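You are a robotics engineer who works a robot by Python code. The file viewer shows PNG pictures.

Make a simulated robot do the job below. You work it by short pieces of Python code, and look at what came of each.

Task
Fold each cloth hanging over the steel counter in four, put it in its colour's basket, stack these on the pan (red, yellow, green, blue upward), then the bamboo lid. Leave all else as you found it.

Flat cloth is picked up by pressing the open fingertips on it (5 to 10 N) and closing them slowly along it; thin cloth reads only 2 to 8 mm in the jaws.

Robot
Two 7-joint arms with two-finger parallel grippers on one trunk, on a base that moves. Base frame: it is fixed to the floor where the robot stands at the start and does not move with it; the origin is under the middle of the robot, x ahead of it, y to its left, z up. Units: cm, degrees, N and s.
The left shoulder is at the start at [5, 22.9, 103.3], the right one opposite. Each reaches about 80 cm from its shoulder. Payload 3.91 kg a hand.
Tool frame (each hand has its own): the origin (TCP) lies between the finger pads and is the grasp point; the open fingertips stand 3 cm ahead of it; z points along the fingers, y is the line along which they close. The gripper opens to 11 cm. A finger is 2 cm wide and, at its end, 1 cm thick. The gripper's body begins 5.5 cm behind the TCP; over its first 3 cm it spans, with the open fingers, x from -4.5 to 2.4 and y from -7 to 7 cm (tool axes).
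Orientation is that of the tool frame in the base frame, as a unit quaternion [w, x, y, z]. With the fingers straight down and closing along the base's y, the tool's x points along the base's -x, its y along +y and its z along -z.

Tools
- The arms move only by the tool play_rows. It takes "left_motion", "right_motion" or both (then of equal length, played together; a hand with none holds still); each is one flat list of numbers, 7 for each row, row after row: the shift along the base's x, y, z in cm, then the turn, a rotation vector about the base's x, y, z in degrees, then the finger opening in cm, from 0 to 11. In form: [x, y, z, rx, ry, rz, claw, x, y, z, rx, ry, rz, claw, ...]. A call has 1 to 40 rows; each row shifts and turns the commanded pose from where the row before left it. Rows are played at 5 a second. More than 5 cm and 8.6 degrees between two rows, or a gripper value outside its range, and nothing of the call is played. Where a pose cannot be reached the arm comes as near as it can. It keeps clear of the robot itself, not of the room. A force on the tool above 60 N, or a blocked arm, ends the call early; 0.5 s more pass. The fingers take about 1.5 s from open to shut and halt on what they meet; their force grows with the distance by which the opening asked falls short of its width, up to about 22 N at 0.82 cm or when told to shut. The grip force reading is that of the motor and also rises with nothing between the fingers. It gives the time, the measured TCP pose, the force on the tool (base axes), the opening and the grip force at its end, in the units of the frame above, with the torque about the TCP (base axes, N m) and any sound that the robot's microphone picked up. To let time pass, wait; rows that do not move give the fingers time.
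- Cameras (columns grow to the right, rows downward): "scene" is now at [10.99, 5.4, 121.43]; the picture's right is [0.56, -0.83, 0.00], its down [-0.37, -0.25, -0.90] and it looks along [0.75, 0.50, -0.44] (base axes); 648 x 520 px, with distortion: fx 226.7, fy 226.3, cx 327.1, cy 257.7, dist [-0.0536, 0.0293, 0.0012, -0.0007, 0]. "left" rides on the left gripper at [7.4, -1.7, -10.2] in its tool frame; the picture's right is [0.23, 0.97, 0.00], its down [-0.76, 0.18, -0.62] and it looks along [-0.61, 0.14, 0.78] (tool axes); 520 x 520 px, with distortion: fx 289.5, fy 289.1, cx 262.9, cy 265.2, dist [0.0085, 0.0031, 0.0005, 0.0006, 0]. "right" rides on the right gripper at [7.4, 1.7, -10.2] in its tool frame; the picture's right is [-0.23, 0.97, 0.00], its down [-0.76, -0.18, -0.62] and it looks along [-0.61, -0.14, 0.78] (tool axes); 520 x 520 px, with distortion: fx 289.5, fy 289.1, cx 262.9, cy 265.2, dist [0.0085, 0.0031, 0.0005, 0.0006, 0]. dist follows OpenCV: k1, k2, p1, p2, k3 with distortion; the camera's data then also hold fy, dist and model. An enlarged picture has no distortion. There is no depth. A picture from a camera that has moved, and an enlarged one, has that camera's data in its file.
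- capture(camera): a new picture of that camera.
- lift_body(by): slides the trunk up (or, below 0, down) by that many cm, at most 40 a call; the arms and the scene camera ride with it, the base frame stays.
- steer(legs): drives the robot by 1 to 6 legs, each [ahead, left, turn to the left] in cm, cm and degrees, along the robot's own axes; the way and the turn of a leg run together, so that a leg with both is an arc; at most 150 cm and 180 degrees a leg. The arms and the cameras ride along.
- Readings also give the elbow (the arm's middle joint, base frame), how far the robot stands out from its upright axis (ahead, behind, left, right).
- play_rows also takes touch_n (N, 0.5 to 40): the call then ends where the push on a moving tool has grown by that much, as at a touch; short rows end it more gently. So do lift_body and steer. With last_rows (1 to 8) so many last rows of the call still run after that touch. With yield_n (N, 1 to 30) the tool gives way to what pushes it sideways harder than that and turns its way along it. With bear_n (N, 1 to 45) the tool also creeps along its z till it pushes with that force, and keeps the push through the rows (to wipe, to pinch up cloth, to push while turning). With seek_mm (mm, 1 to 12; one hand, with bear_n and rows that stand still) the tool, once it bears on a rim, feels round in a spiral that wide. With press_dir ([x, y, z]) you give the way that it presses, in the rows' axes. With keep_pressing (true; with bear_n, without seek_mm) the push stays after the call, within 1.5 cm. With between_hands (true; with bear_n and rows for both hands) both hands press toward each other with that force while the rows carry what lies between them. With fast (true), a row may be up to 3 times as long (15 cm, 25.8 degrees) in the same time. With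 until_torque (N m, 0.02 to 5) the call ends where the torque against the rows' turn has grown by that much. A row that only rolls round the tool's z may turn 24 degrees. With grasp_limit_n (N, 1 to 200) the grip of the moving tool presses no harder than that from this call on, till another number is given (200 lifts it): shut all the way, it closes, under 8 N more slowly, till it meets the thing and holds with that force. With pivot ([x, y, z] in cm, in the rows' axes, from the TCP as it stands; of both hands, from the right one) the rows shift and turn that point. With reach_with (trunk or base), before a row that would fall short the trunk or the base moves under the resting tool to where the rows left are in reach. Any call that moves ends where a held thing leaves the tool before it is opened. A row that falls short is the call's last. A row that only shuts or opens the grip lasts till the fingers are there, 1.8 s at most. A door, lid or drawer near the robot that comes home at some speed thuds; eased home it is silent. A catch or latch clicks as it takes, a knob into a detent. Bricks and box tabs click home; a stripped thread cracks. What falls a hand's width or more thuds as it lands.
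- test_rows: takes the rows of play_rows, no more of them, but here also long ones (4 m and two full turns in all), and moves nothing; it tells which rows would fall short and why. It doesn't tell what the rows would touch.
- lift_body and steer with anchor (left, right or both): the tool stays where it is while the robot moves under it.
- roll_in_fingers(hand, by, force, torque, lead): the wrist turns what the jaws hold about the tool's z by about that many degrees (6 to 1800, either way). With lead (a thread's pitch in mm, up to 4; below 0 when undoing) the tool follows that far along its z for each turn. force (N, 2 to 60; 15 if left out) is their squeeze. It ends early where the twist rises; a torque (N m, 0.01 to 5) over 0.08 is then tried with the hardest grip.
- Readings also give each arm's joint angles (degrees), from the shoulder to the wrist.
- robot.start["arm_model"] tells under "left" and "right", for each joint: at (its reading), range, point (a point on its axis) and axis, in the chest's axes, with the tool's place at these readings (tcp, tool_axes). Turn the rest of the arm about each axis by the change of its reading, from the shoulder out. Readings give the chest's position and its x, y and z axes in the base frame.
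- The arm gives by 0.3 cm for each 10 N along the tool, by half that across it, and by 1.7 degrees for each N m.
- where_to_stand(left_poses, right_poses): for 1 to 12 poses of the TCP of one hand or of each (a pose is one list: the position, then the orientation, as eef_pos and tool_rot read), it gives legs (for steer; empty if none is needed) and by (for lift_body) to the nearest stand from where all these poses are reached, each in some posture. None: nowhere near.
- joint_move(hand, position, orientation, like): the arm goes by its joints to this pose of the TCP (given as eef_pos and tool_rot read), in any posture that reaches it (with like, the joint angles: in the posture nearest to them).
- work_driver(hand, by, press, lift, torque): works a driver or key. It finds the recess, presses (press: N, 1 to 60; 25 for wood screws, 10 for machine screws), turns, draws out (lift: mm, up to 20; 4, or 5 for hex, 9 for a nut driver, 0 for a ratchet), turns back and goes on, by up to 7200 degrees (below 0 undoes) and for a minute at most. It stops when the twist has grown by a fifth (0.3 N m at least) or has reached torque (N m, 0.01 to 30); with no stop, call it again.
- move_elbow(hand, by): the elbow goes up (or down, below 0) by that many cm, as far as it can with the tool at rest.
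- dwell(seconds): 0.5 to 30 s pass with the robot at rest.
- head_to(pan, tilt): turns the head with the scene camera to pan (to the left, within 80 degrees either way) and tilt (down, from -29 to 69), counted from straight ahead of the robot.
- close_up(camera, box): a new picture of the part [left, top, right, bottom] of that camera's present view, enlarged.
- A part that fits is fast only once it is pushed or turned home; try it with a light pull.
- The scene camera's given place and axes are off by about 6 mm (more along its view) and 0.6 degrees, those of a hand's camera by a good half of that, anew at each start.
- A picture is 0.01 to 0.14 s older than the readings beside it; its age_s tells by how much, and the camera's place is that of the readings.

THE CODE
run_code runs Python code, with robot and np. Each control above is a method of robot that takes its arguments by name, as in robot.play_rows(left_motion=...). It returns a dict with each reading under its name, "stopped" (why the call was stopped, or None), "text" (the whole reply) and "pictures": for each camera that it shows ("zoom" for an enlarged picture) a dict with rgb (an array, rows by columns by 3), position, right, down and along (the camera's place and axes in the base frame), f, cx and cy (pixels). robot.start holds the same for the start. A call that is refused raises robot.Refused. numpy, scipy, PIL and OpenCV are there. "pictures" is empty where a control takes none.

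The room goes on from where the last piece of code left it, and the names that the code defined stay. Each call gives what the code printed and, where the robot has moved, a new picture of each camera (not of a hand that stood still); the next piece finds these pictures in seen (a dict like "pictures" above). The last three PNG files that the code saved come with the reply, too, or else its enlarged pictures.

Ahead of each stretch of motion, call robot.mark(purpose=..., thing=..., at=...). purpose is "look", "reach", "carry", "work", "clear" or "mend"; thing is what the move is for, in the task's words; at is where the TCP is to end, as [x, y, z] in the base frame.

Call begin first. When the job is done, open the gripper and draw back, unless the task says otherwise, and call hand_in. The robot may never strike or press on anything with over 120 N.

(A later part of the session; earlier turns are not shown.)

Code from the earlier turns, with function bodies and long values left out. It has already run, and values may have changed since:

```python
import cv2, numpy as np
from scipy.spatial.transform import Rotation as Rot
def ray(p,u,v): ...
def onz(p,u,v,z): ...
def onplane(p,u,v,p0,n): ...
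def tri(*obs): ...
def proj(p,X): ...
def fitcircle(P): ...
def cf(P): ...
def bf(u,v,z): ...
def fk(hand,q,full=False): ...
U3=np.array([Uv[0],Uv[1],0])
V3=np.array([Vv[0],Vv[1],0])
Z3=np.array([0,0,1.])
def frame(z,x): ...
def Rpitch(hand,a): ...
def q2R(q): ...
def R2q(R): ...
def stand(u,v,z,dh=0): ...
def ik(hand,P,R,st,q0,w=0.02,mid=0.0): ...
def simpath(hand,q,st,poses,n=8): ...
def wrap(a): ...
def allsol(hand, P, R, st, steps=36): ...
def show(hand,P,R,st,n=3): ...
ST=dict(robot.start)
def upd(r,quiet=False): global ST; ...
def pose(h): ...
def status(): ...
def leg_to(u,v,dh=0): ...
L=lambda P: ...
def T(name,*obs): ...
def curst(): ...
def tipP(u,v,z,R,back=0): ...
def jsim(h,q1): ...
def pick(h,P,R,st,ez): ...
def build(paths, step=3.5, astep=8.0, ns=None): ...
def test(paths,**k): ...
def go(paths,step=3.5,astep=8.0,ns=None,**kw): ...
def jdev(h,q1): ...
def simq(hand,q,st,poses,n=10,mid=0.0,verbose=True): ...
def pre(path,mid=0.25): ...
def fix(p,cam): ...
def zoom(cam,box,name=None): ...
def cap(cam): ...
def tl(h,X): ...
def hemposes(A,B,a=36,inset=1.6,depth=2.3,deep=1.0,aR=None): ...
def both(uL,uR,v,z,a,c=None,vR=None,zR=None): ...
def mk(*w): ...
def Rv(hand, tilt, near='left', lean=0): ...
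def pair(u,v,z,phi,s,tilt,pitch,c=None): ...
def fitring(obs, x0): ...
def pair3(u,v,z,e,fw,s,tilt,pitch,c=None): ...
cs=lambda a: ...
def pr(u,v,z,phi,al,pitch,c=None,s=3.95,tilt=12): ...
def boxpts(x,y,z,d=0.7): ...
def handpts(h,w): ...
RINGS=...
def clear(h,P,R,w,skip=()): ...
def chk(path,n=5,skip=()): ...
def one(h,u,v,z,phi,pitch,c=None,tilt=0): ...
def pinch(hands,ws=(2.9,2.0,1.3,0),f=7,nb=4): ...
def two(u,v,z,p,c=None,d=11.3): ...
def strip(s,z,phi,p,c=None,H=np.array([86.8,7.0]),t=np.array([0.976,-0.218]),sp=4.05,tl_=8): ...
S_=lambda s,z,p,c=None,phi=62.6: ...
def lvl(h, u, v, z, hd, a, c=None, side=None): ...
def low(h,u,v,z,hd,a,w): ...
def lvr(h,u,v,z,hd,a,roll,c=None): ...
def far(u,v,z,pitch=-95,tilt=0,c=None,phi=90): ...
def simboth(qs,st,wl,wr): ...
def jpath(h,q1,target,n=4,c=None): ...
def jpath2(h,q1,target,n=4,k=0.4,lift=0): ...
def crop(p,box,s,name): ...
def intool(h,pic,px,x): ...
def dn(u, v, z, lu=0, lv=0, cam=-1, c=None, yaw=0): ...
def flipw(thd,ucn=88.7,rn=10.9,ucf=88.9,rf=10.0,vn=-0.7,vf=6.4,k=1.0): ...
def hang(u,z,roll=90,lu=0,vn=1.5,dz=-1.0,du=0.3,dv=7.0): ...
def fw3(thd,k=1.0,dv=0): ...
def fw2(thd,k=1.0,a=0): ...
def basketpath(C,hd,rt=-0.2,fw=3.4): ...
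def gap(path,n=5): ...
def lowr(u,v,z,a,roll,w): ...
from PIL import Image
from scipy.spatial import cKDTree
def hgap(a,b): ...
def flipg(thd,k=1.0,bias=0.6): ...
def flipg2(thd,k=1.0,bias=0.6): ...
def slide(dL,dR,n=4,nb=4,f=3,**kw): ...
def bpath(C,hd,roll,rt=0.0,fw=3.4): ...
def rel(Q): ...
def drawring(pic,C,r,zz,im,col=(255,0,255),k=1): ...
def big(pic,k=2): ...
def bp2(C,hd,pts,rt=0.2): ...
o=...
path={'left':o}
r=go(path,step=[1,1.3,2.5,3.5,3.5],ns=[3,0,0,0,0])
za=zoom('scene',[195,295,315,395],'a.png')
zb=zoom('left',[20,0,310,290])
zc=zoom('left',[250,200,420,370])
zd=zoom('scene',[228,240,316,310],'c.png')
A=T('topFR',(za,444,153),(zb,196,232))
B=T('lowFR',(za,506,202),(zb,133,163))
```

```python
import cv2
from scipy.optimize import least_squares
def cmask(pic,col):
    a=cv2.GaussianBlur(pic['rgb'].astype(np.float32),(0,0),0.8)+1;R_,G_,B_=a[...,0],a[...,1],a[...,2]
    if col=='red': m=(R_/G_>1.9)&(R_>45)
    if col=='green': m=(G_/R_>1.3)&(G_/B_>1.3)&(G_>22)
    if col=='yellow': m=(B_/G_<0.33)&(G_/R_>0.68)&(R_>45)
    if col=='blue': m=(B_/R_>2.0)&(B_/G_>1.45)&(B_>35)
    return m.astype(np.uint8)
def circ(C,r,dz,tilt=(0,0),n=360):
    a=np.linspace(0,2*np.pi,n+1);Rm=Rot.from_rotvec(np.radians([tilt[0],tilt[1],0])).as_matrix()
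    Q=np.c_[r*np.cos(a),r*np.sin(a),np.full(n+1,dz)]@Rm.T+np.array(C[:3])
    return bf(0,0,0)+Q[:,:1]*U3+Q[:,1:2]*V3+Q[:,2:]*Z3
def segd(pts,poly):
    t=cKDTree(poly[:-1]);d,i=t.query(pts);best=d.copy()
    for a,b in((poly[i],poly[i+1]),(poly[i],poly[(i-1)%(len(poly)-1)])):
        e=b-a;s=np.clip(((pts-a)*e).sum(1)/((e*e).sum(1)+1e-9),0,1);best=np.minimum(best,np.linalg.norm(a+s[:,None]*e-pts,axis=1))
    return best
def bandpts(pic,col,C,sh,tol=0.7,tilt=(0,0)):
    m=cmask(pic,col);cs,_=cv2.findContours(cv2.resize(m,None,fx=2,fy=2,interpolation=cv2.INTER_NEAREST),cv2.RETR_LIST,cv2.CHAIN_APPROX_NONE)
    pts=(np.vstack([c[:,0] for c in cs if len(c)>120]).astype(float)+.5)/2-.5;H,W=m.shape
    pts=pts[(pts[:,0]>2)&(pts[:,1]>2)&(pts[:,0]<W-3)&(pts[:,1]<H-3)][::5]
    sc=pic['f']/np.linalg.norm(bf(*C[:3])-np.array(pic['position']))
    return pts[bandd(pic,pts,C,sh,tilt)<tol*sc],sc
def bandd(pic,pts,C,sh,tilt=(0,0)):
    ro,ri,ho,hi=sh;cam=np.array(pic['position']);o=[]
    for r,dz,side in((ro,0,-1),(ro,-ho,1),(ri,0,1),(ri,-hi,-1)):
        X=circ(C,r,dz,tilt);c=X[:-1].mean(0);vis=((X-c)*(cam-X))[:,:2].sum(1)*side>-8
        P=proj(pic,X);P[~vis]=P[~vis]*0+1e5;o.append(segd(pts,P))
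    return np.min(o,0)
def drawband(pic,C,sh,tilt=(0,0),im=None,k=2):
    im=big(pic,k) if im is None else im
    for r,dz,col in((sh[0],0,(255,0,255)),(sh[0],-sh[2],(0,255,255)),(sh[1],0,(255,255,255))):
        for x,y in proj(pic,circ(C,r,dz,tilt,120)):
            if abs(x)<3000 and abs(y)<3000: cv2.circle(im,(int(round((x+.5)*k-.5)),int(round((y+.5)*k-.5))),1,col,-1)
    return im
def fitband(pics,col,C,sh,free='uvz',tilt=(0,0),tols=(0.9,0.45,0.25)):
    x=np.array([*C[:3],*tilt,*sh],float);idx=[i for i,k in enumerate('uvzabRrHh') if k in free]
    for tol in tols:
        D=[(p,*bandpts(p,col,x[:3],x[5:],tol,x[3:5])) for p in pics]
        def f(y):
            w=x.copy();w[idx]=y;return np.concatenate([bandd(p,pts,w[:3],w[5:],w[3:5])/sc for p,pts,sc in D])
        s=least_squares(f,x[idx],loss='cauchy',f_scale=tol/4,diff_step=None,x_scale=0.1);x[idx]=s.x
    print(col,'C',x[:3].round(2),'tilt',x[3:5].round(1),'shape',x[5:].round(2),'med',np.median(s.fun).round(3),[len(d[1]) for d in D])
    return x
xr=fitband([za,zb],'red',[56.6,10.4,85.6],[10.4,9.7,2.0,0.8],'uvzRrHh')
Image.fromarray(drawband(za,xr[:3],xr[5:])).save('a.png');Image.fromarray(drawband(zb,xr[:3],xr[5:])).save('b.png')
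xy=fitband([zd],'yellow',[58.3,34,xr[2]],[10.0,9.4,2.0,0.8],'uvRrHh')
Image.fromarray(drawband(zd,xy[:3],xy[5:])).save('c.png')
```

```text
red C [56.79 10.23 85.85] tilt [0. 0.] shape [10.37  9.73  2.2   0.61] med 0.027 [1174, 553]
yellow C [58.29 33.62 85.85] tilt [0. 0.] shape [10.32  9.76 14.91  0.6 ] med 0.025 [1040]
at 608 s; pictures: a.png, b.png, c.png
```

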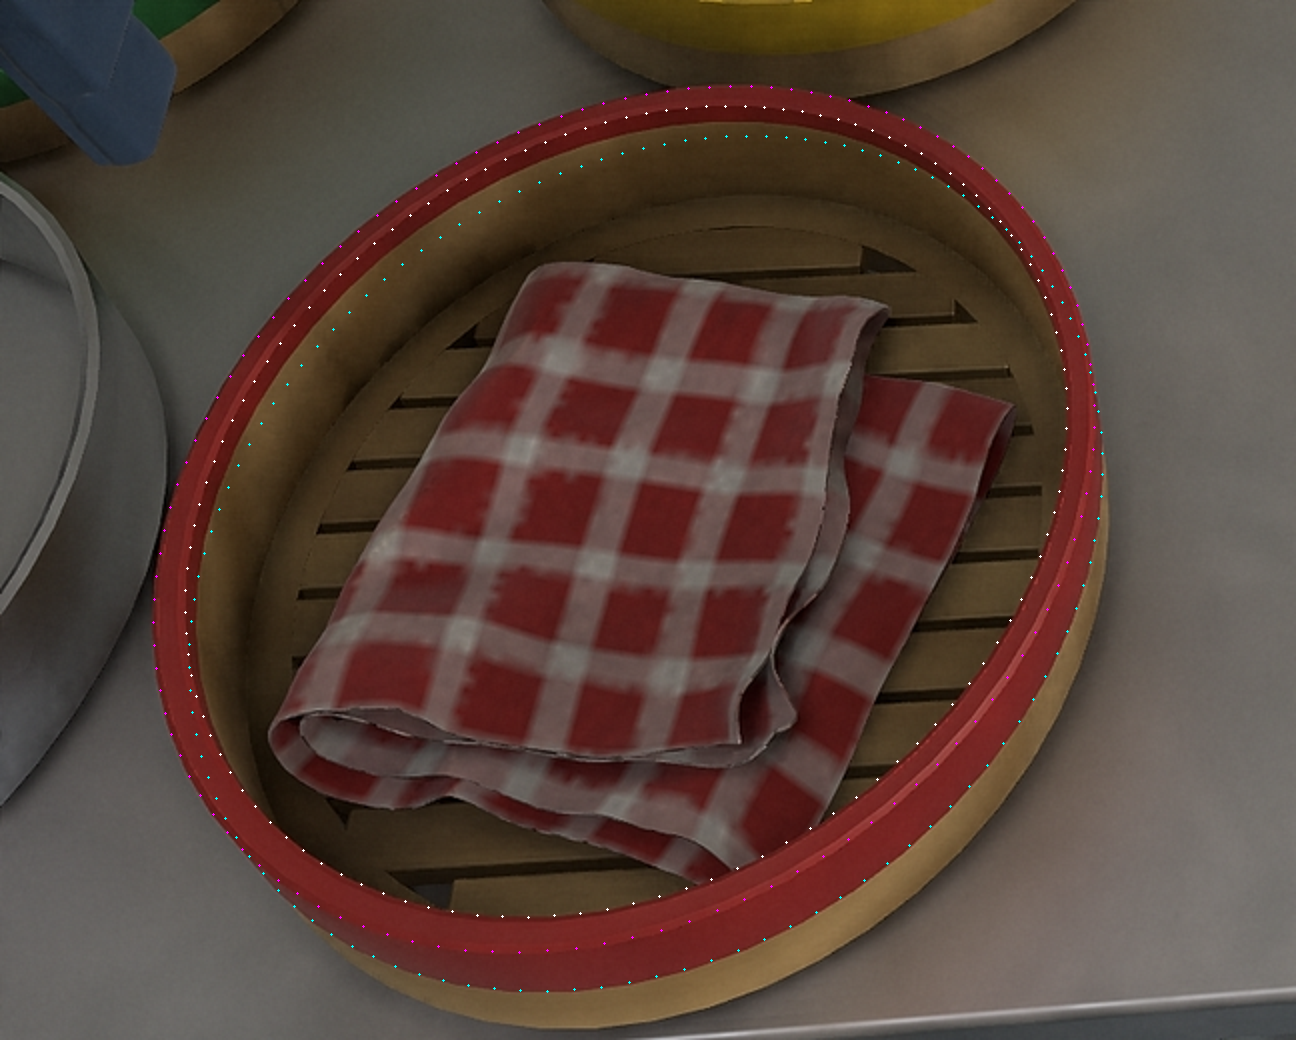

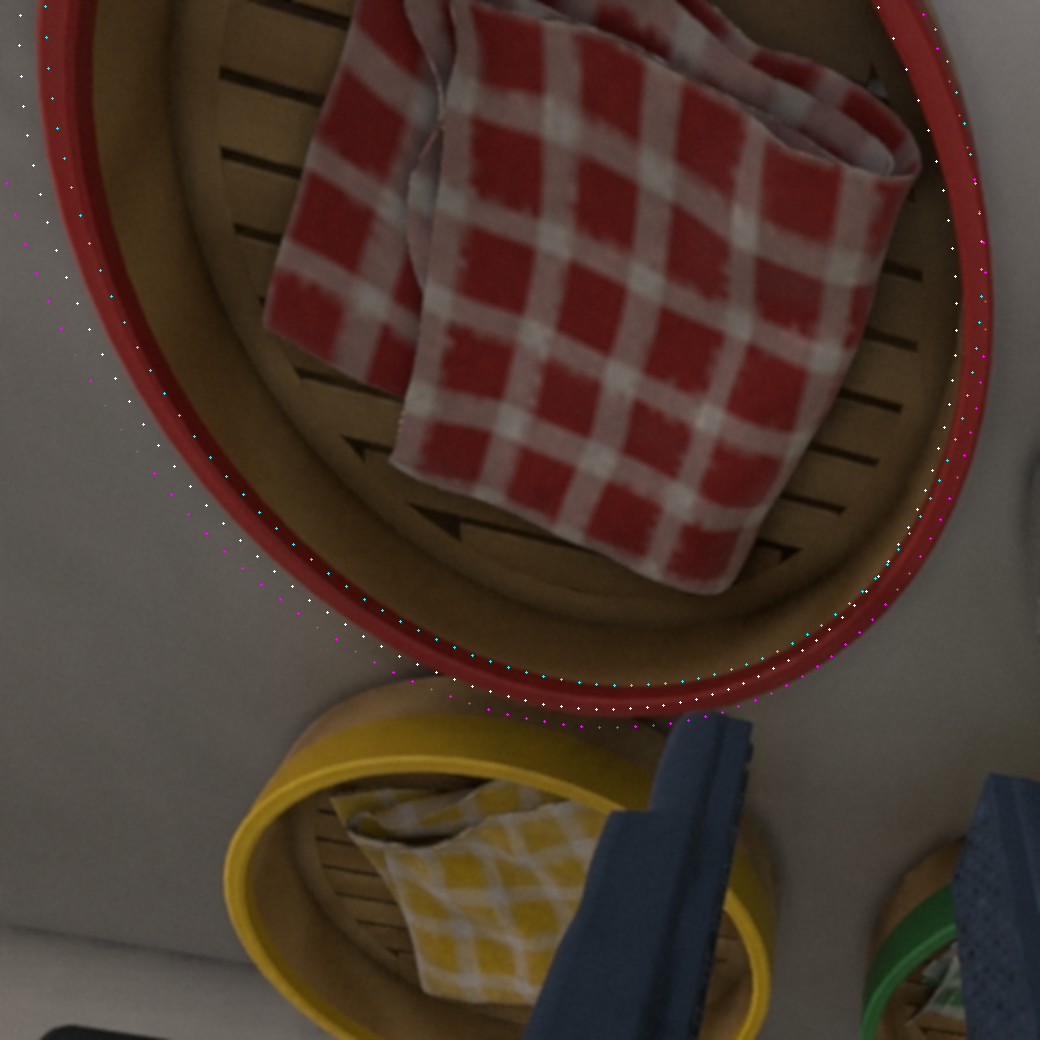

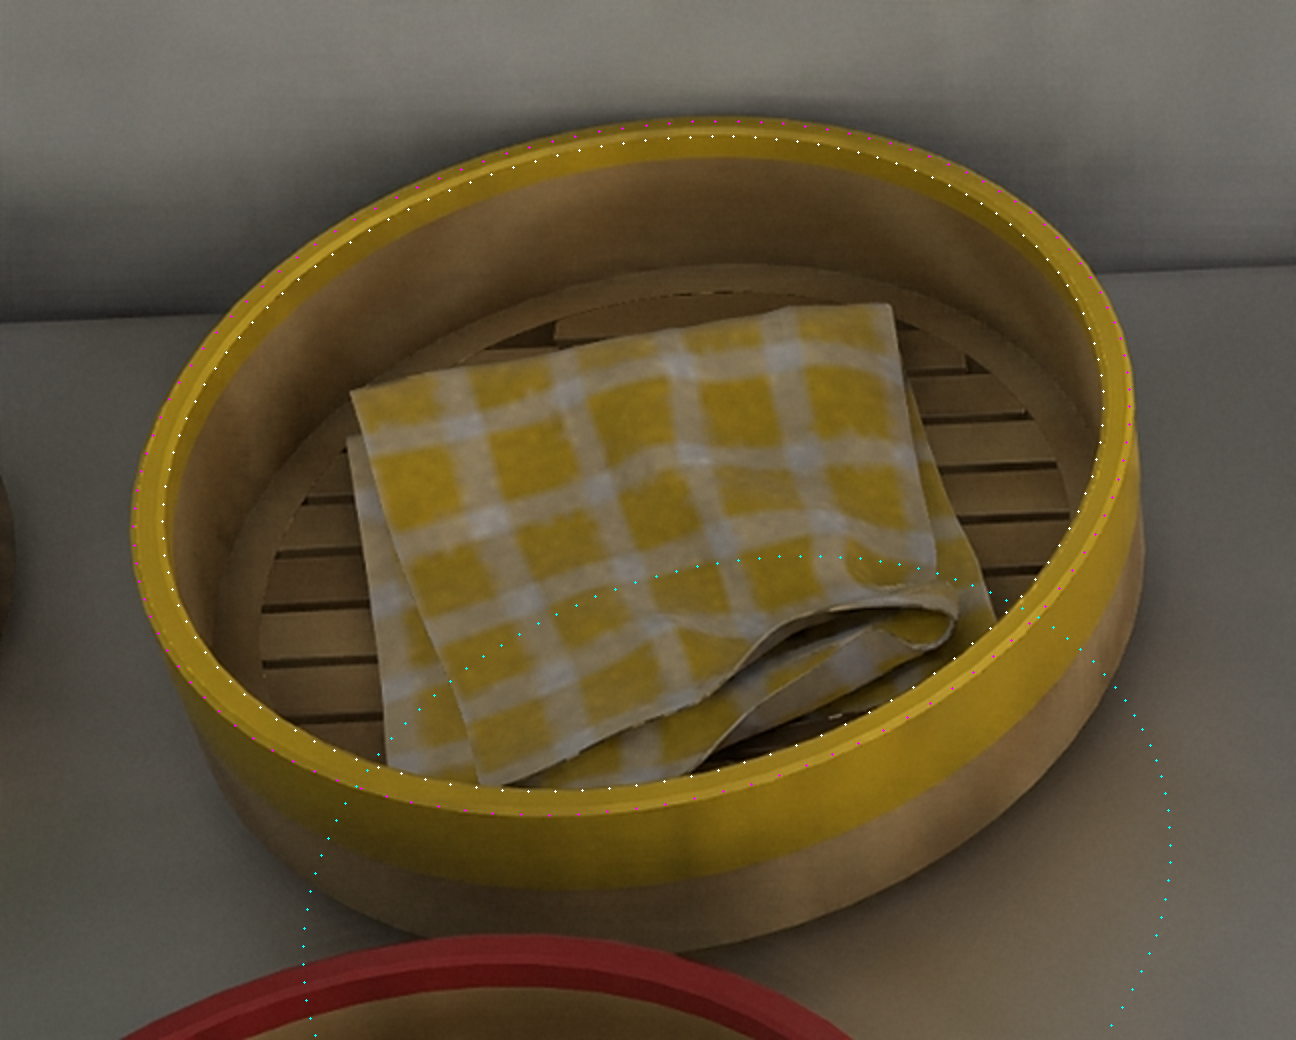

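```python
st=stand(38,-29,119.6)
for nm,h,p in(('redfix','right',dn(60.4,15.8,81.4,3,8,-1,None,-13)),('redrim','right',dn(66.4,7.5,82.4,0,15,-1,None,-16)),('redplace','right',dn(43.4,7.5,91,0,15,-1,None,-16)),
  ('yel','right',dn(68.2,35.3,82.4,0,22,-1,None,8)),('yelplace','right',dn(43.6,11.7,96,0,22,-1,None,8)),('green','right',dn(43.3,30.2,82.4,0,22,-1,None,-16)),('greenplace','right',dn(43.4,7.5,101,0,22,-1,None,-16)),
  ('blue','left',dn(1.5,8,82.4,0,15,-1,None,15)),('blueplace','left',dn(24.2,7.7,105,0,15,-1,None,15)),('lid','left',dn(11.1,33,83.5,0,15,-1)),('lidplace','left',dn(33.8,10.3,110,0,15,-1))):
    o=[x for x in allsol(h,p[0],p[1],st) if x[1][5]<0];o.sort(key=lambda x:-x[0])
    print(nm,[(round(x[0]),np.round(x[1]).astype(int).tolist(),np.round(x[2]).astype(int).tolist()) for x in o[:1]],len(o))
robot.mark(purpose='reach',thing='red basket',at=list(map(float,bf(60.4,15.8,84.4))))
r=upd(robot.steer(legs=[leg_to(38,-29)]));print(r['stopped'])
status()
```

```text
redfix [(39, [77, 48, -105, 105, 66, -68, 77], [83, -3, 114])] 16
redrim [(17, [84, 70, -119, 127, 50, -59, 87], [89, -12, 117])] 17
redplace [(20, [107, 19, -121, 124, 73, -64, 126], [69, 5, 127])] 11
yel [(58, [67, 38, -81, 62, 66, -57, 20], [78, 0, 110])] 28
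yelplace [(21, [114, 20, -120, 123, 75, -65, 97], [70, 4, 131])] 11
green [(38, [72, 15, -94, 71, 56, -66, 82], [67, 5, 110])] 16
greenplace [(13, [138, 11, -128, 131, 91, -49, 127], [65, -3, 142])] 12
blue [(23, [-10, 45, 3, 121, 42, -89, 35], [-7, -26, 98])] 22
blueplace [(12, [96, 45, -81, 132, 87, -96, 102], [-5, -1, 122])] 12
lid [(53, [75, 36, -92, 65, 75, -62, 33], [-2, 1, 113])] 22
lidplace [(29, [124, 24, -102, 115, 104, -79, 88], [4, 0, 136])] 11
None
t 611.8 robot [ 38.14 -29.13 119.58] hd 0.4
left tcp [ 14.96   9.1  102.87] tip [14.96  9.62 99.91] w 3.25 gf 0.2 F [0.0, -0.6, 0.5] q [62.4, 57.2, -53.9, 128.0, 76.5, -104.3, 62.6] el [ -9.86  -7.92 112.19]
right tcp [ 64.92  13.05 101.97] tip [64.92 13.57 99.02] w 3.41 gf 0.0 F [-0.4, -0.1, -0.4] q [54.7, 57.5, -45.3, 119.6, 71.9, -104.3, 50.4] el [ 86.48  -8.69 110.41]
at 612 s; pictures: scene, right, left
```

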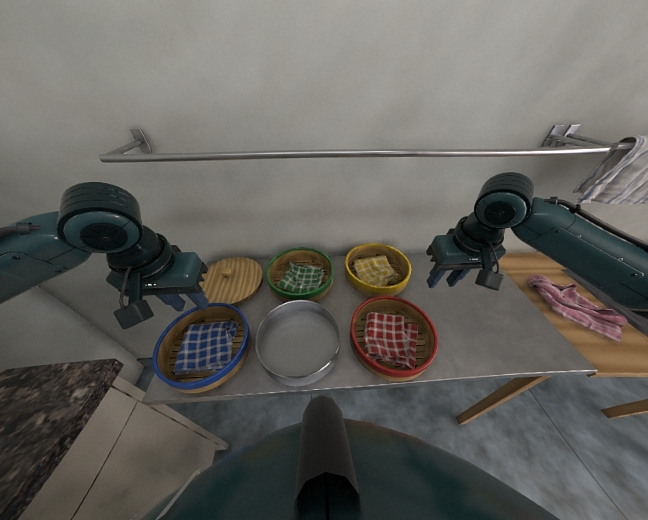

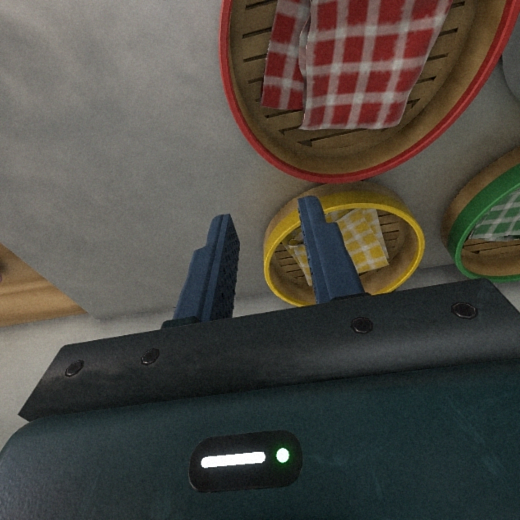

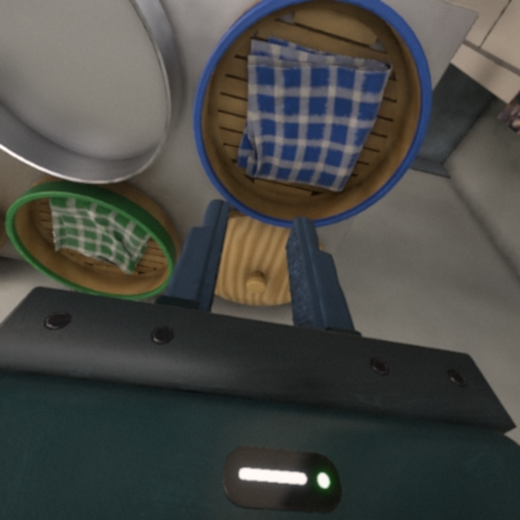

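```python
zg=zoom('scene',[258,240,342,308],'a.png')
zbl=zoom('left',[190,0,440,250]);zgl=zoom('left',[0,150,190,340])
Image.fromarray(np.hstack([zbl['rgb'],zgl['rgb']])).save('b.png')
zp=zoom('scene',[235,292,360,392],'c.png')
```

```text
at 612 s; pictures: a.png, b.png, c.png
```

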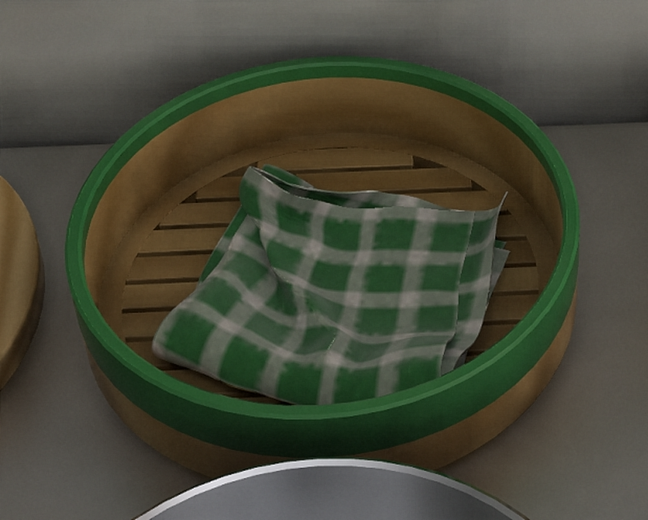

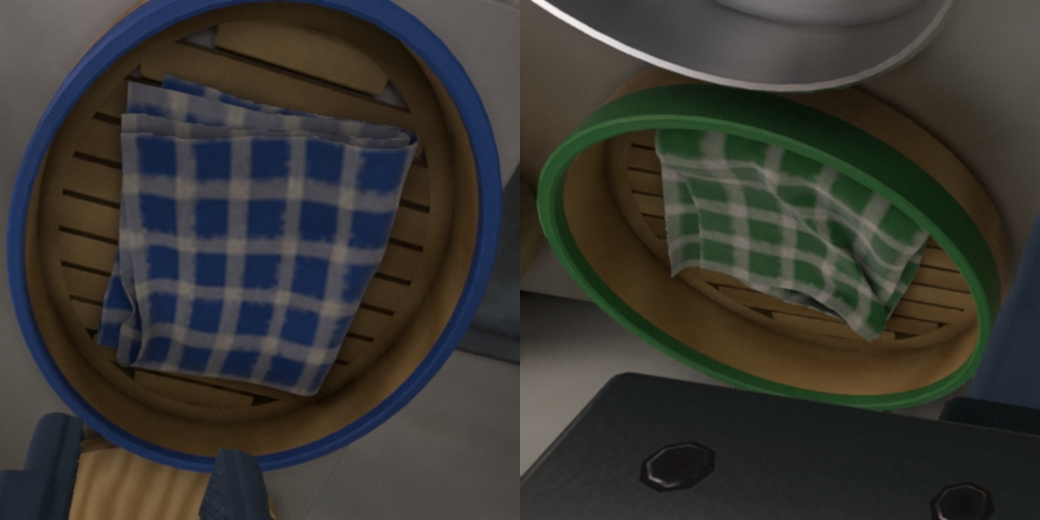

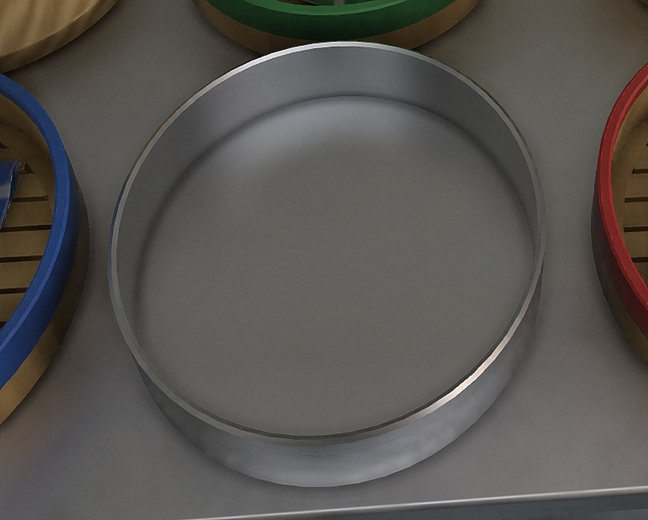

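```python
T('gTL',(zg,247,168),(zgl,356,338));T('gTR',(zg,508,191),(zgl,152,277));T('gTR2',(zg,472,211),(zgl,182,264));T('gmid',(zg,306,272),(zgl,312,262));T('gL',(zg,153,348),(zgl,410,232))
SH=[10.3,9.66,2.2,0.6]
zr_=zoom('scene',[335,288,455,388]);zy=zoom('scene',[336,236,420,304]);zb_=zoom('scene',[140,295,265,400])
X={}
for col,pic,C in(('red',zr_,[56.8,10.2,85.6]),('yellow',zy,[58.3,33.6,85.6]),('green',zg,[33.7,33,85.6]),('blue',zb_,[11.2,10.5,85.6])):
    X[col]=fitband([pic],col,C,SH,'uvz',tols=(1.2,0.5,0.25))
print('hand cams')
zrr=zoom('right',[210,0,520,310])
fitband([zrr],'red',X['red'][:3],SH,'uvz',tols=(1.5,1.0,0.5,0.25));fitband([zbl],'blue',X['blue'][:3],SH,'uvz',tols=(1.5,1.0,0.5,0.25));fitband([zgl],'green',X['green'][:3],SH,'uvz',tols=(1.5,1.0,0.5,0.25))
Image.fromarray(drawband(zr_,X['red'][:3],SH)).save('a.png');Image.fromarray(big(zrr)).save('b.png')
```

```text
gTL [29.75 39.09 82.46] [0.41, 0.41]
gTR [41.36 38.54 80.96] [0.35, 0.35]
gTR2 [39.69 37.56 80.59] [0.46, 0.46]
gmid [32.27 34.7  80.68] [0.05, 0.05]
gL [26.37 29.5  82.1 ] [0.01, 0.01]
red C [56.58 10.28 85.89] tilt [0. 0.] shape [10.3   9.66  2.2   0.6 ] med 0.025 [1140]
yellow C [58.1  33.68 85.81] tilt [0. 0.] shape [10.3   9.66  2.2   0.6 ] med 0.032 [1252]
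green C [33.54 32.41 86.26] tilt [0. 0.] shape [10.3   9.66  2.2   0.6 ] med 0.021 [1156]
blue C [11.35 10.42 86.35] tilt [0. 0.] shape [10.3   9.66  2.2   0.6 ] med 0.058 [1040]
hand cams
red C [56.75 10.81 85.5 ] tilt [0. 0.] shape [10.3   9.66  2.2   0.6 ] med 0.145 [452]
blue C [10.74 11.03 84.96] tilt [0. 0.] shape [10.3   9.66  2.2   0.6 ] med 0.079 [1218]
green C [33.2  33.12 84.55] tilt [0. 0.] shape [10.3   9.66  2.2   0.6 ] med 0.057 [848]
at 612 s; pictures: a.png, b.png
```

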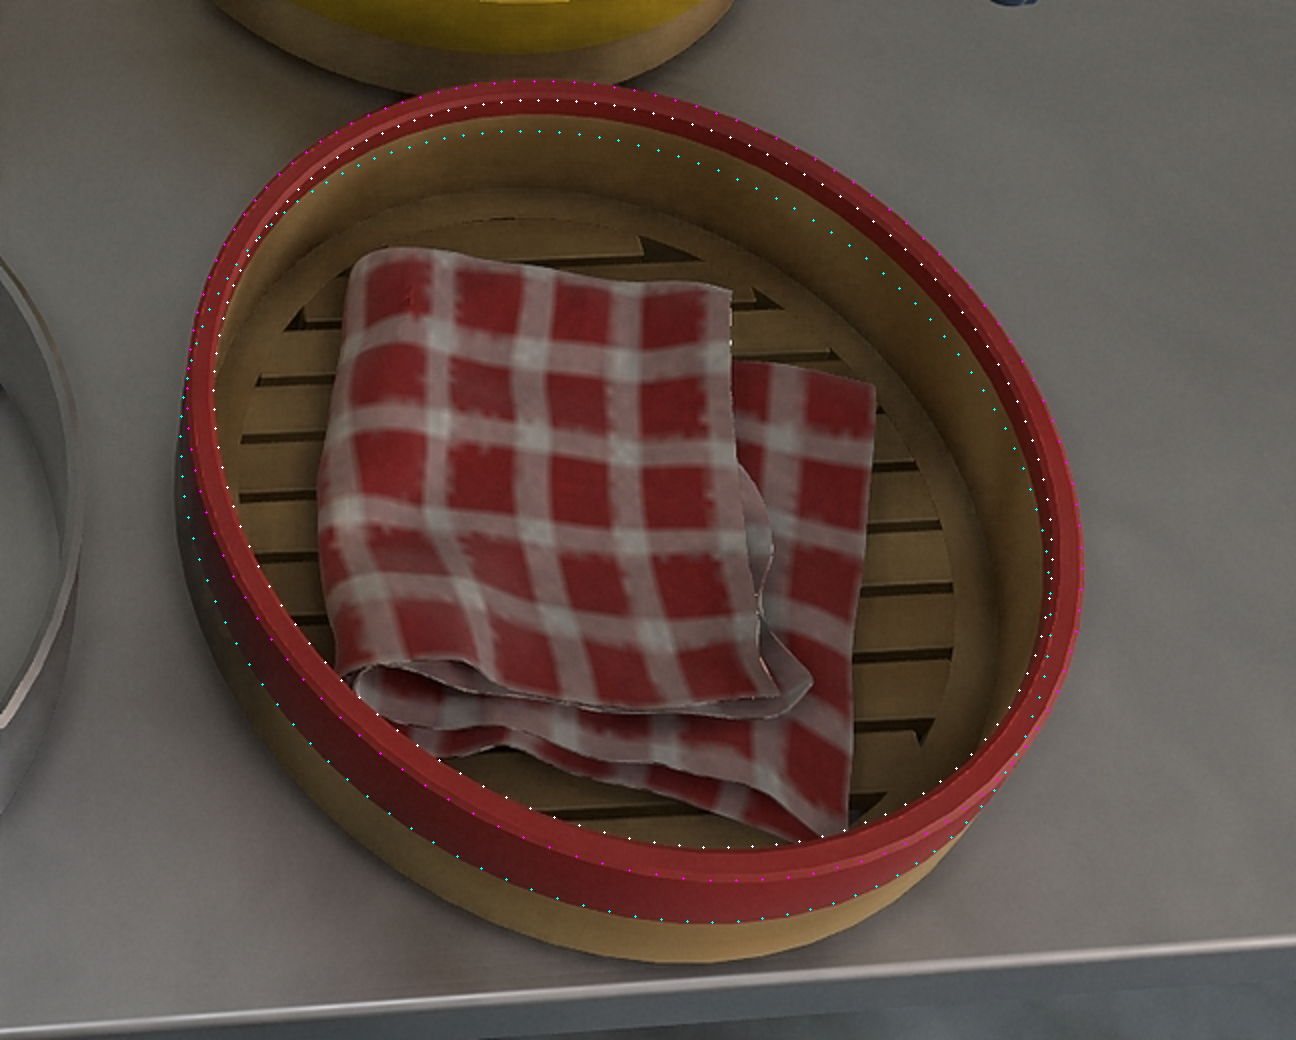

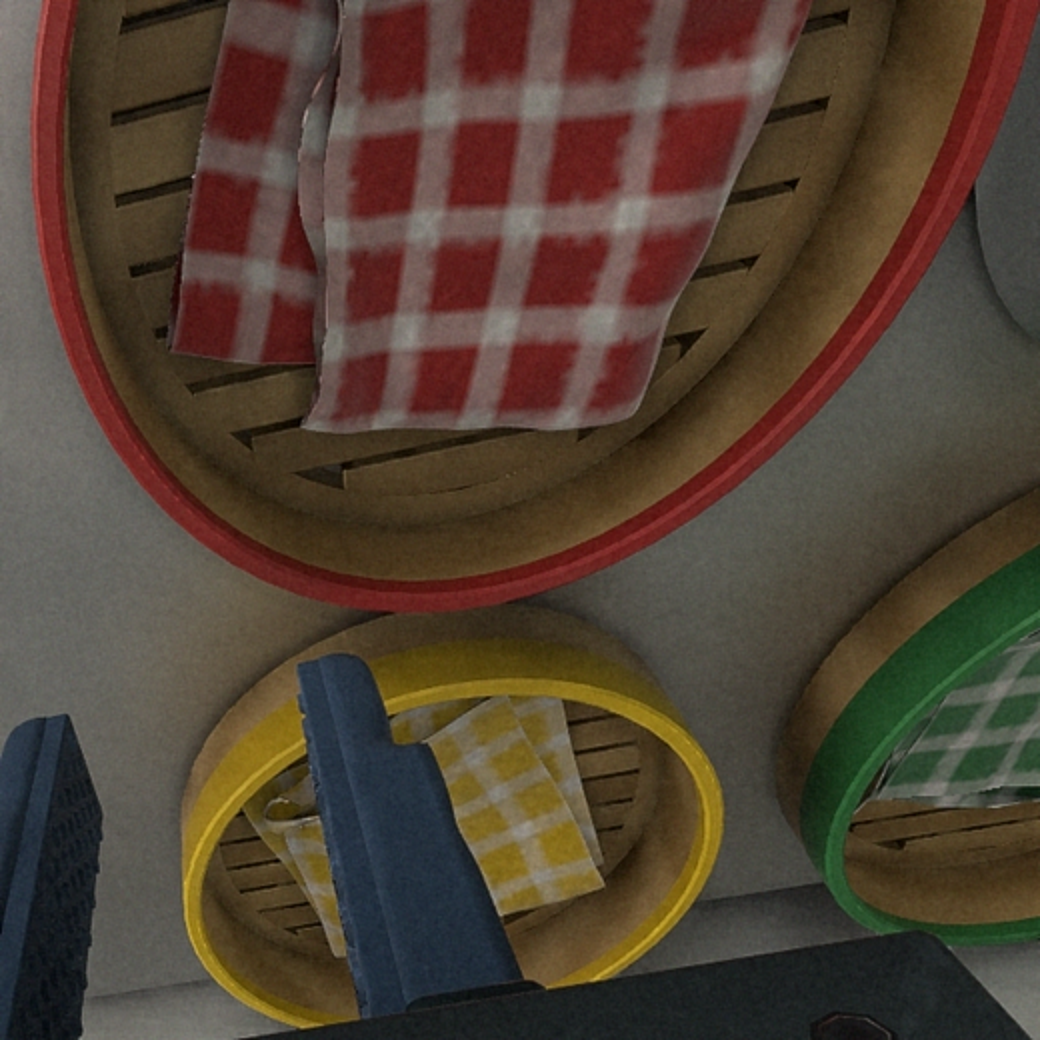

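```python
for zz in(81.3,81.8,82.2): print(zz,cf(onz(zrr,151.5,214,zz)),cf(onz(zrr,85,175,zz)),cf(onz(zrr,157,182,zz)),cf(onz(zrr,220,215,zz)))
T('top',(zrr,151.5,214),(zr_,365,145));T('low',(zrr,85,175),(zr_,438,193))
RINGS.update(red=[56.7,10.5,85.6],yellow=[58.1,33.8,85.6],green=[33.5,32.8,85.6],blue=[11.0,10.7,85.6])
path={'right':[dn(60.6,15.6,85.0,2,9,-1,3.0,-13)]}
test(path);pre(path);chk(path)
robot.mark(purpose='mend',thing='red cloth',at=list(map(float,dn(60.6,15.6,81.4,2,9,-1,3.0,-13)[0])))
r=go(path);print(r['stopped'])
status()
zr=zoom('right',[130,90,390,350],'b.png')
```

```text
81.3 [61.72 17.34 81.3 ] [65.08 14.35 81.3 ] [61.19 15.63 81.3 ] [57.72 18.35 81.3 ]
81.8 [61.75 17.11 81.8 ] [65.05 14.17 81.8 ] [61.23 15.44 81.8 ] [57.82 18.1  81.8 ]
82.2 [61.77 16.93 82.2 ] [65.03 14.03 82.2 ] [61.26 15.28 82.2 ] [57.9  17.91 82.2 ]
top [61.91 16.5  82.26] [0.39, 0.39]
low [65.25 14.03 81.14] [0.39, 0.39]
5 rows: every row is in reach
  right [ 46.  48. -60. 109.  54. -91.  66.] 0.0 elbow [ 82.71  -7.3  105.08] min z 105.1
right [((1.1, 'red'), (7.4, 'red'))]
None
t 613.7 robot [ 38.51 -29.33 119.58] hd 0.3
left tcp [ 15.11   9.08 102.89] tip [15.1   9.59 99.93] w 3.25 gf 0.1 F [0.4, -0.8, 0.1] q [62.4, 57.2, -54.0, 128.0, 76.5, -104.3, 62.6] el [ -9.86  -7.92 112.19]
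right tcp [60.62 15.08 87.95] tip [60.71 15.55 84.99] w 3.0 gf 0.0 F [-0.2, -0.1, -0.3] q [43.1, 46.1, -55.1, 109.3, 52.1, -93.3, 63.7] el [ 82.36  -7.77 103.81]
at 614 s; pictures: scene, right, b.png
```

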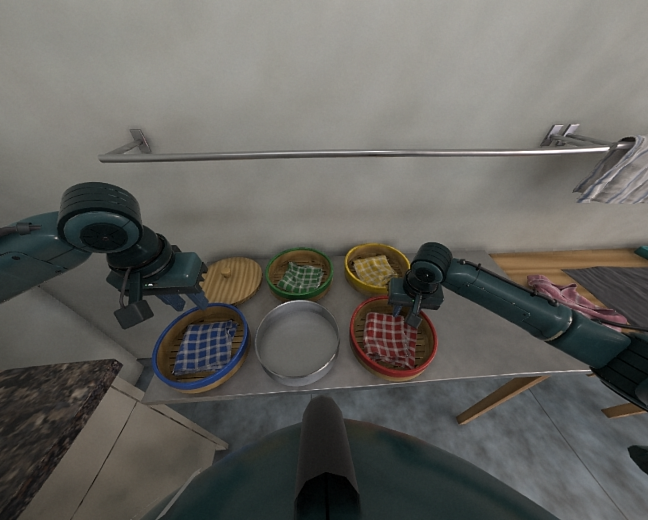

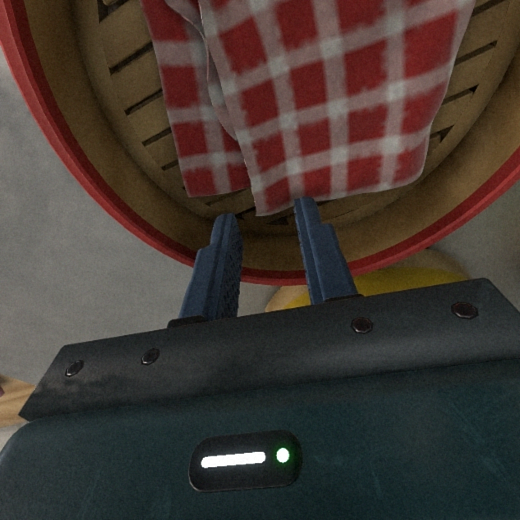

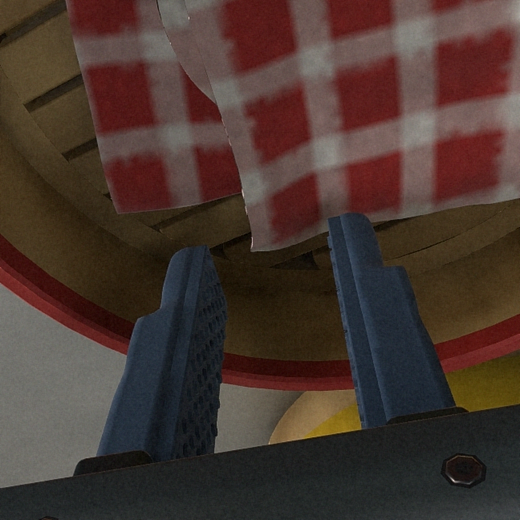

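```python
A=T('top',(zrr,151.5,214),(zr,253,250));B=T('low',(zrr,85,175),(zr,117,213))
for zz in(81.3,81.8,82.2): print(zz,cf(onz(zr,253,250,zz)),cf(onz(zr,117,213,zz)),cf(onz(zr,242,193,zz)),cf(onz(zr,400,217,zz)))
P,R=pose('right');w=ST['right_gripper_width']
im=big(zr)
for sy in(1,-1):
    for sx in(1,-1):
        for zz in(3,1):
            for dy in(0,1):
                x,y=proj(zr,P+R@np.array([sx,sy*(w/2+dy),zz]))[0];cv2.circle(im,(int(2*x),int(2*y)),3,(0,255,0) if sx>0 else (255,255,0),-1)
Image.fromarray(im).save('b.png')
xr=fitband([zr],'red',[56.8,10.8,85.5],SH,'uvz',tols=(0.8,0.5,0.25))
```

```text
top [61.84 16.6  82.79] [0.07, 0.07]
low [65.05 14.02 82.07] [0.05, 0.05]
81.3 [62.36 17.57 81.3 ] [65.46 14.34 81.3 ] [61.68 15.48 81.3 ] [57.59 18.56 81.3 ]
81.8 [62.19 17.22 81.8 ] [65.2 14.1 81.8] [61.53 15.2  81.8 ] [57.58 18.18 81.8 ]
82.2 [62.06 16.94 82.2 ] [64.98 13.9  82.2 ] [61.42 14.98 82.2 ] [57.57 17.88 82.2 ]
red C [57.04 11.63 85.18] tilt [0. 0.] shape [10.3   9.66  2.2   0.6 ] med 0.021 [369]
at 614 s; pictures: b.png
```

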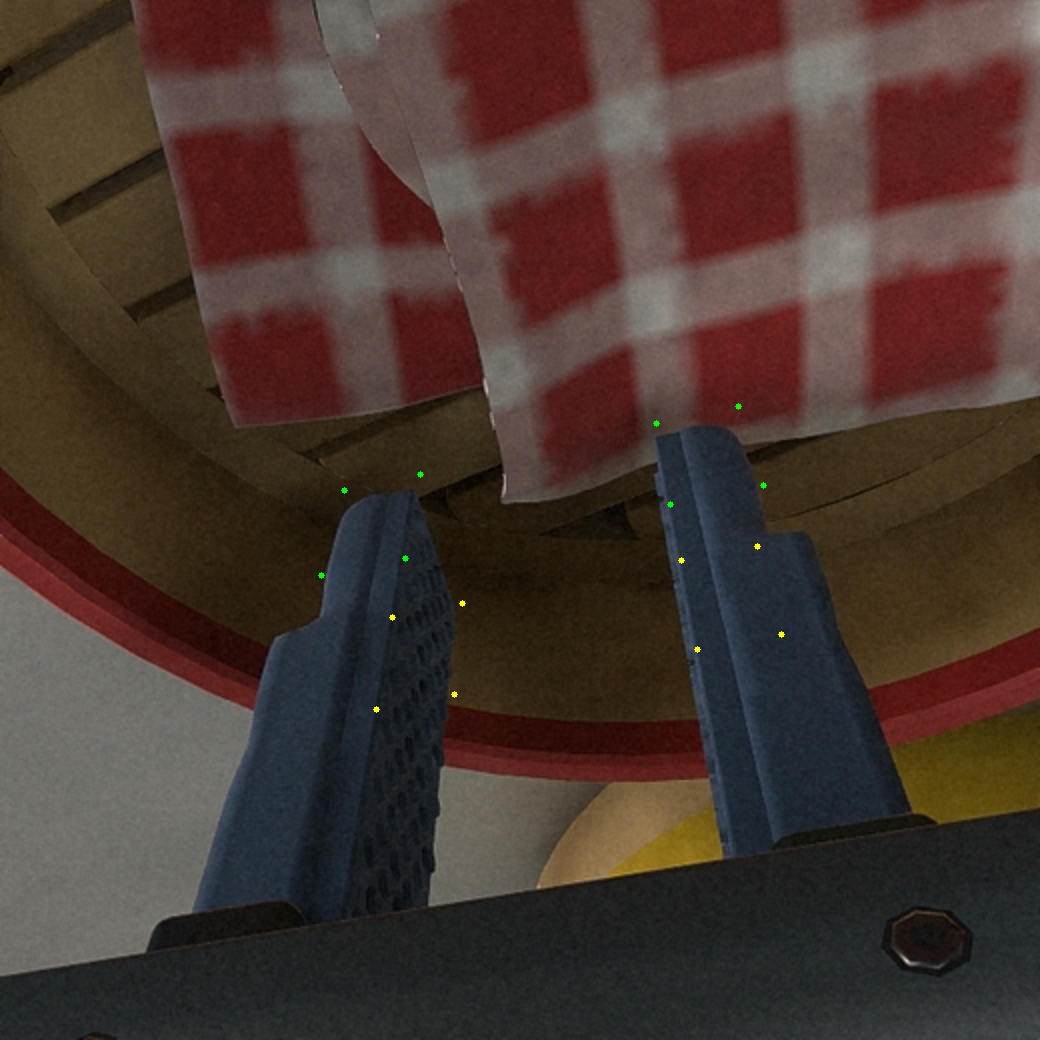

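```python
path={'right':[dn(60.85,16.25,82.0,-2,8,-1,3.0,-13)]}
r=go(path,step=1.3);print(r['stopped'])
r=pinch(['right'],ws=(2.1,1.3,0),f=3.5,nb=4);print(r['stopped'])
status()
P,R=pose('right');tp=cf(P+3*R[:,2])
r=go({'right':[dn(tp[0]+0.8,tp[1]-0.6,tp[2]+1.6,-2,8,-1,None,-13)]},step=0.8)
status()
zr=zoom('right',[110,30,410,330],'b.png');z=zoom('scene',[335,288,455,388],'a.png')
```

```text
None
None
t 617.3 robot [ 38.51 -29.33 119.58] hd 0.3
left tcp [ 15.09   9.05 102.9 ] tip [15.08  9.57 99.94] w 3.25 gf 0.1 F [0.3, -0.6, 0.2] q [62.4, 57.2, -54.0, 128.0, 76.5, -104.3, 62.6] el [ -9.86  -7.92 112.19]
right tcp [60.88 15.91 84.66] tip [60.76 16.35 81.69] w 0.89 gf 22.1 F [-0.8, 0.2, 3.8] q [39.7, 45.9, -54.3, 103.9, 53.0, -85.8, 60.0] el [ 82.26  -8.7  102.8 ]
t 618.3 robot [ 38.51 -29.33 119.58] hd 0.3
left tcp [ 15.11   9.08 102.91] tip [15.1   9.59 99.95] w 3.25 gf 0.1 F [0.0, -0.9, 0.5] q [62.5, 57.2, -53.9, 128.0, 76.5, -104.3, 62.6] el [ -9.86  -7.92 112.19]
right tcp [61.67 15.36 86.07] tip [61.59 15.76 83.1 ] w 0.86 gf 21.7 F [-0.3, 0.0, -0.4] q [40.3, 47.6, -53.3, 106.2, 54.7, -88.2, 60.4] el [ 82.95  -8.9  103.5 ]
at 618 s; pictures: scene, right, b.png, a.png
```

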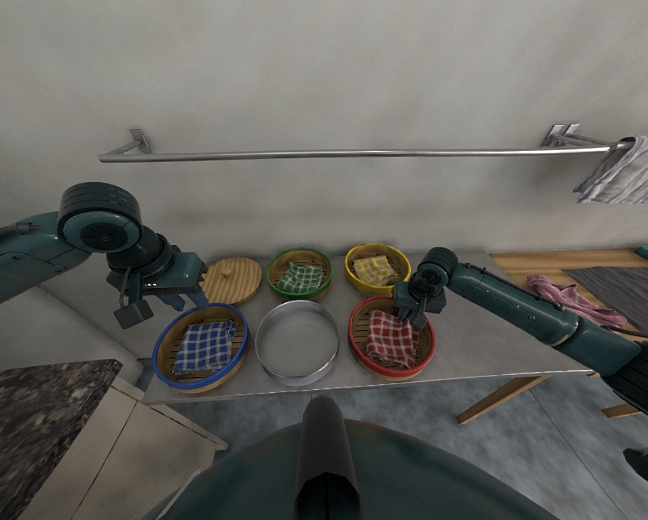

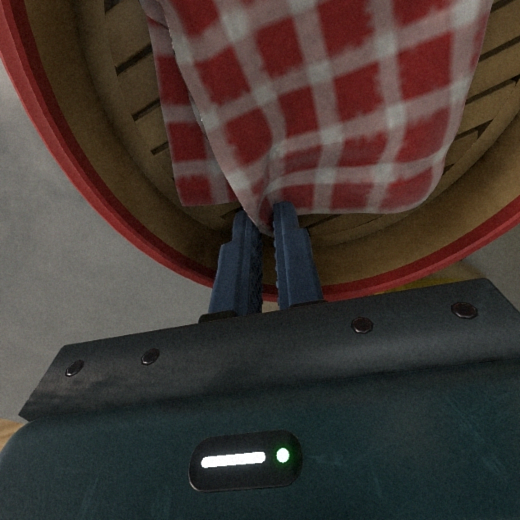

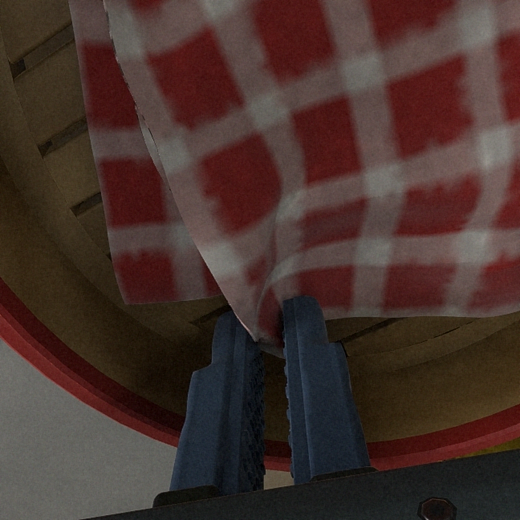

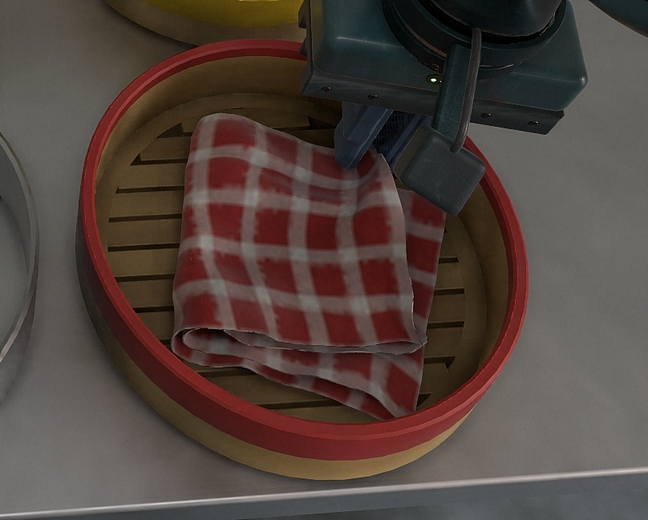

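```python
print('low corner',cf(onz(zr,122,303,82.0)),'low far edge',cf(onz(zr,222,298,82)),'top corner',cf(onz(zr,257,342,83.5)),'top far edge',cf(onz(zr,450,316,83)))
for nm,(x,y,zz) in dict(topNR=(426,342,82.6),lowNR=(415,415,81.6),lowR=(444,215,81.8),topR=(406,230,82.8),foldN=(172,345,82.5),foldF=(205,118,82.5)).items(): print(nm,cf(onz(z,x,y,zz)))
xr=fitband([z],'red',X['red'][:3],SH,'uvz',tols=(1.2,0.5,0.25))
```

```text
low corner [65.45 13.4  82.  ] low far edge [62.75 14.72 82.  ] top corner [62.16 15.68 83.5 ] top far edge [56.74 18.11 83.  ]
topNR [61.38  5.22 82.6 ]
lowNR [60.12  2.42 81.6 ]
lowR [65.   11.96 81.8 ]
topR [62.31 10.72 82.8 ]
foldN [49.6   5.87 82.5 ]
foldF [53.8 18.1 82.5]
red C [56.11 10.36 85.92] tilt [0. 0.] shape [10.3   9.66  2.2   0.6 ] med 0.024 [973]
at 618 s; pictures: none, as the robot has not moved
```

```python
r=go({'right':[dn(63.0,13.3,83.3,-4,8,-1,None,-14)]},step=0.8)
status()
zr=zoom('right',[110,30,410,330],'b.png');z=zoom('scene',[335,288,455,388],'a.png')
```

```text
t 620.3 robot [ 38.51 -29.33 119.58] hd 0.3
left tcp [ 15.1    9.08 102.9 ] tip [15.09  9.59 99.94] w 3.25 gf 0.1 F [0.0, -0.8, 0.3] q [62.4, 57.2, -54.0, 128.0, 76.5, -104.3, 62.6] el [ -9.86  -7.92 112.19]
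right tcp [63.25 12.85 86.29] tip [63.06 13.27 83.33] w 0.86 gf 21.4 F [-0.1, -0.1, -0.7] q [36.0, 53.8, -50.9, 111.9, 57.1, -84.6, 61.1] el [ 85.32 -11.59 104.49]
at 620 s; pictures: scene, right, b.png, a.png
```

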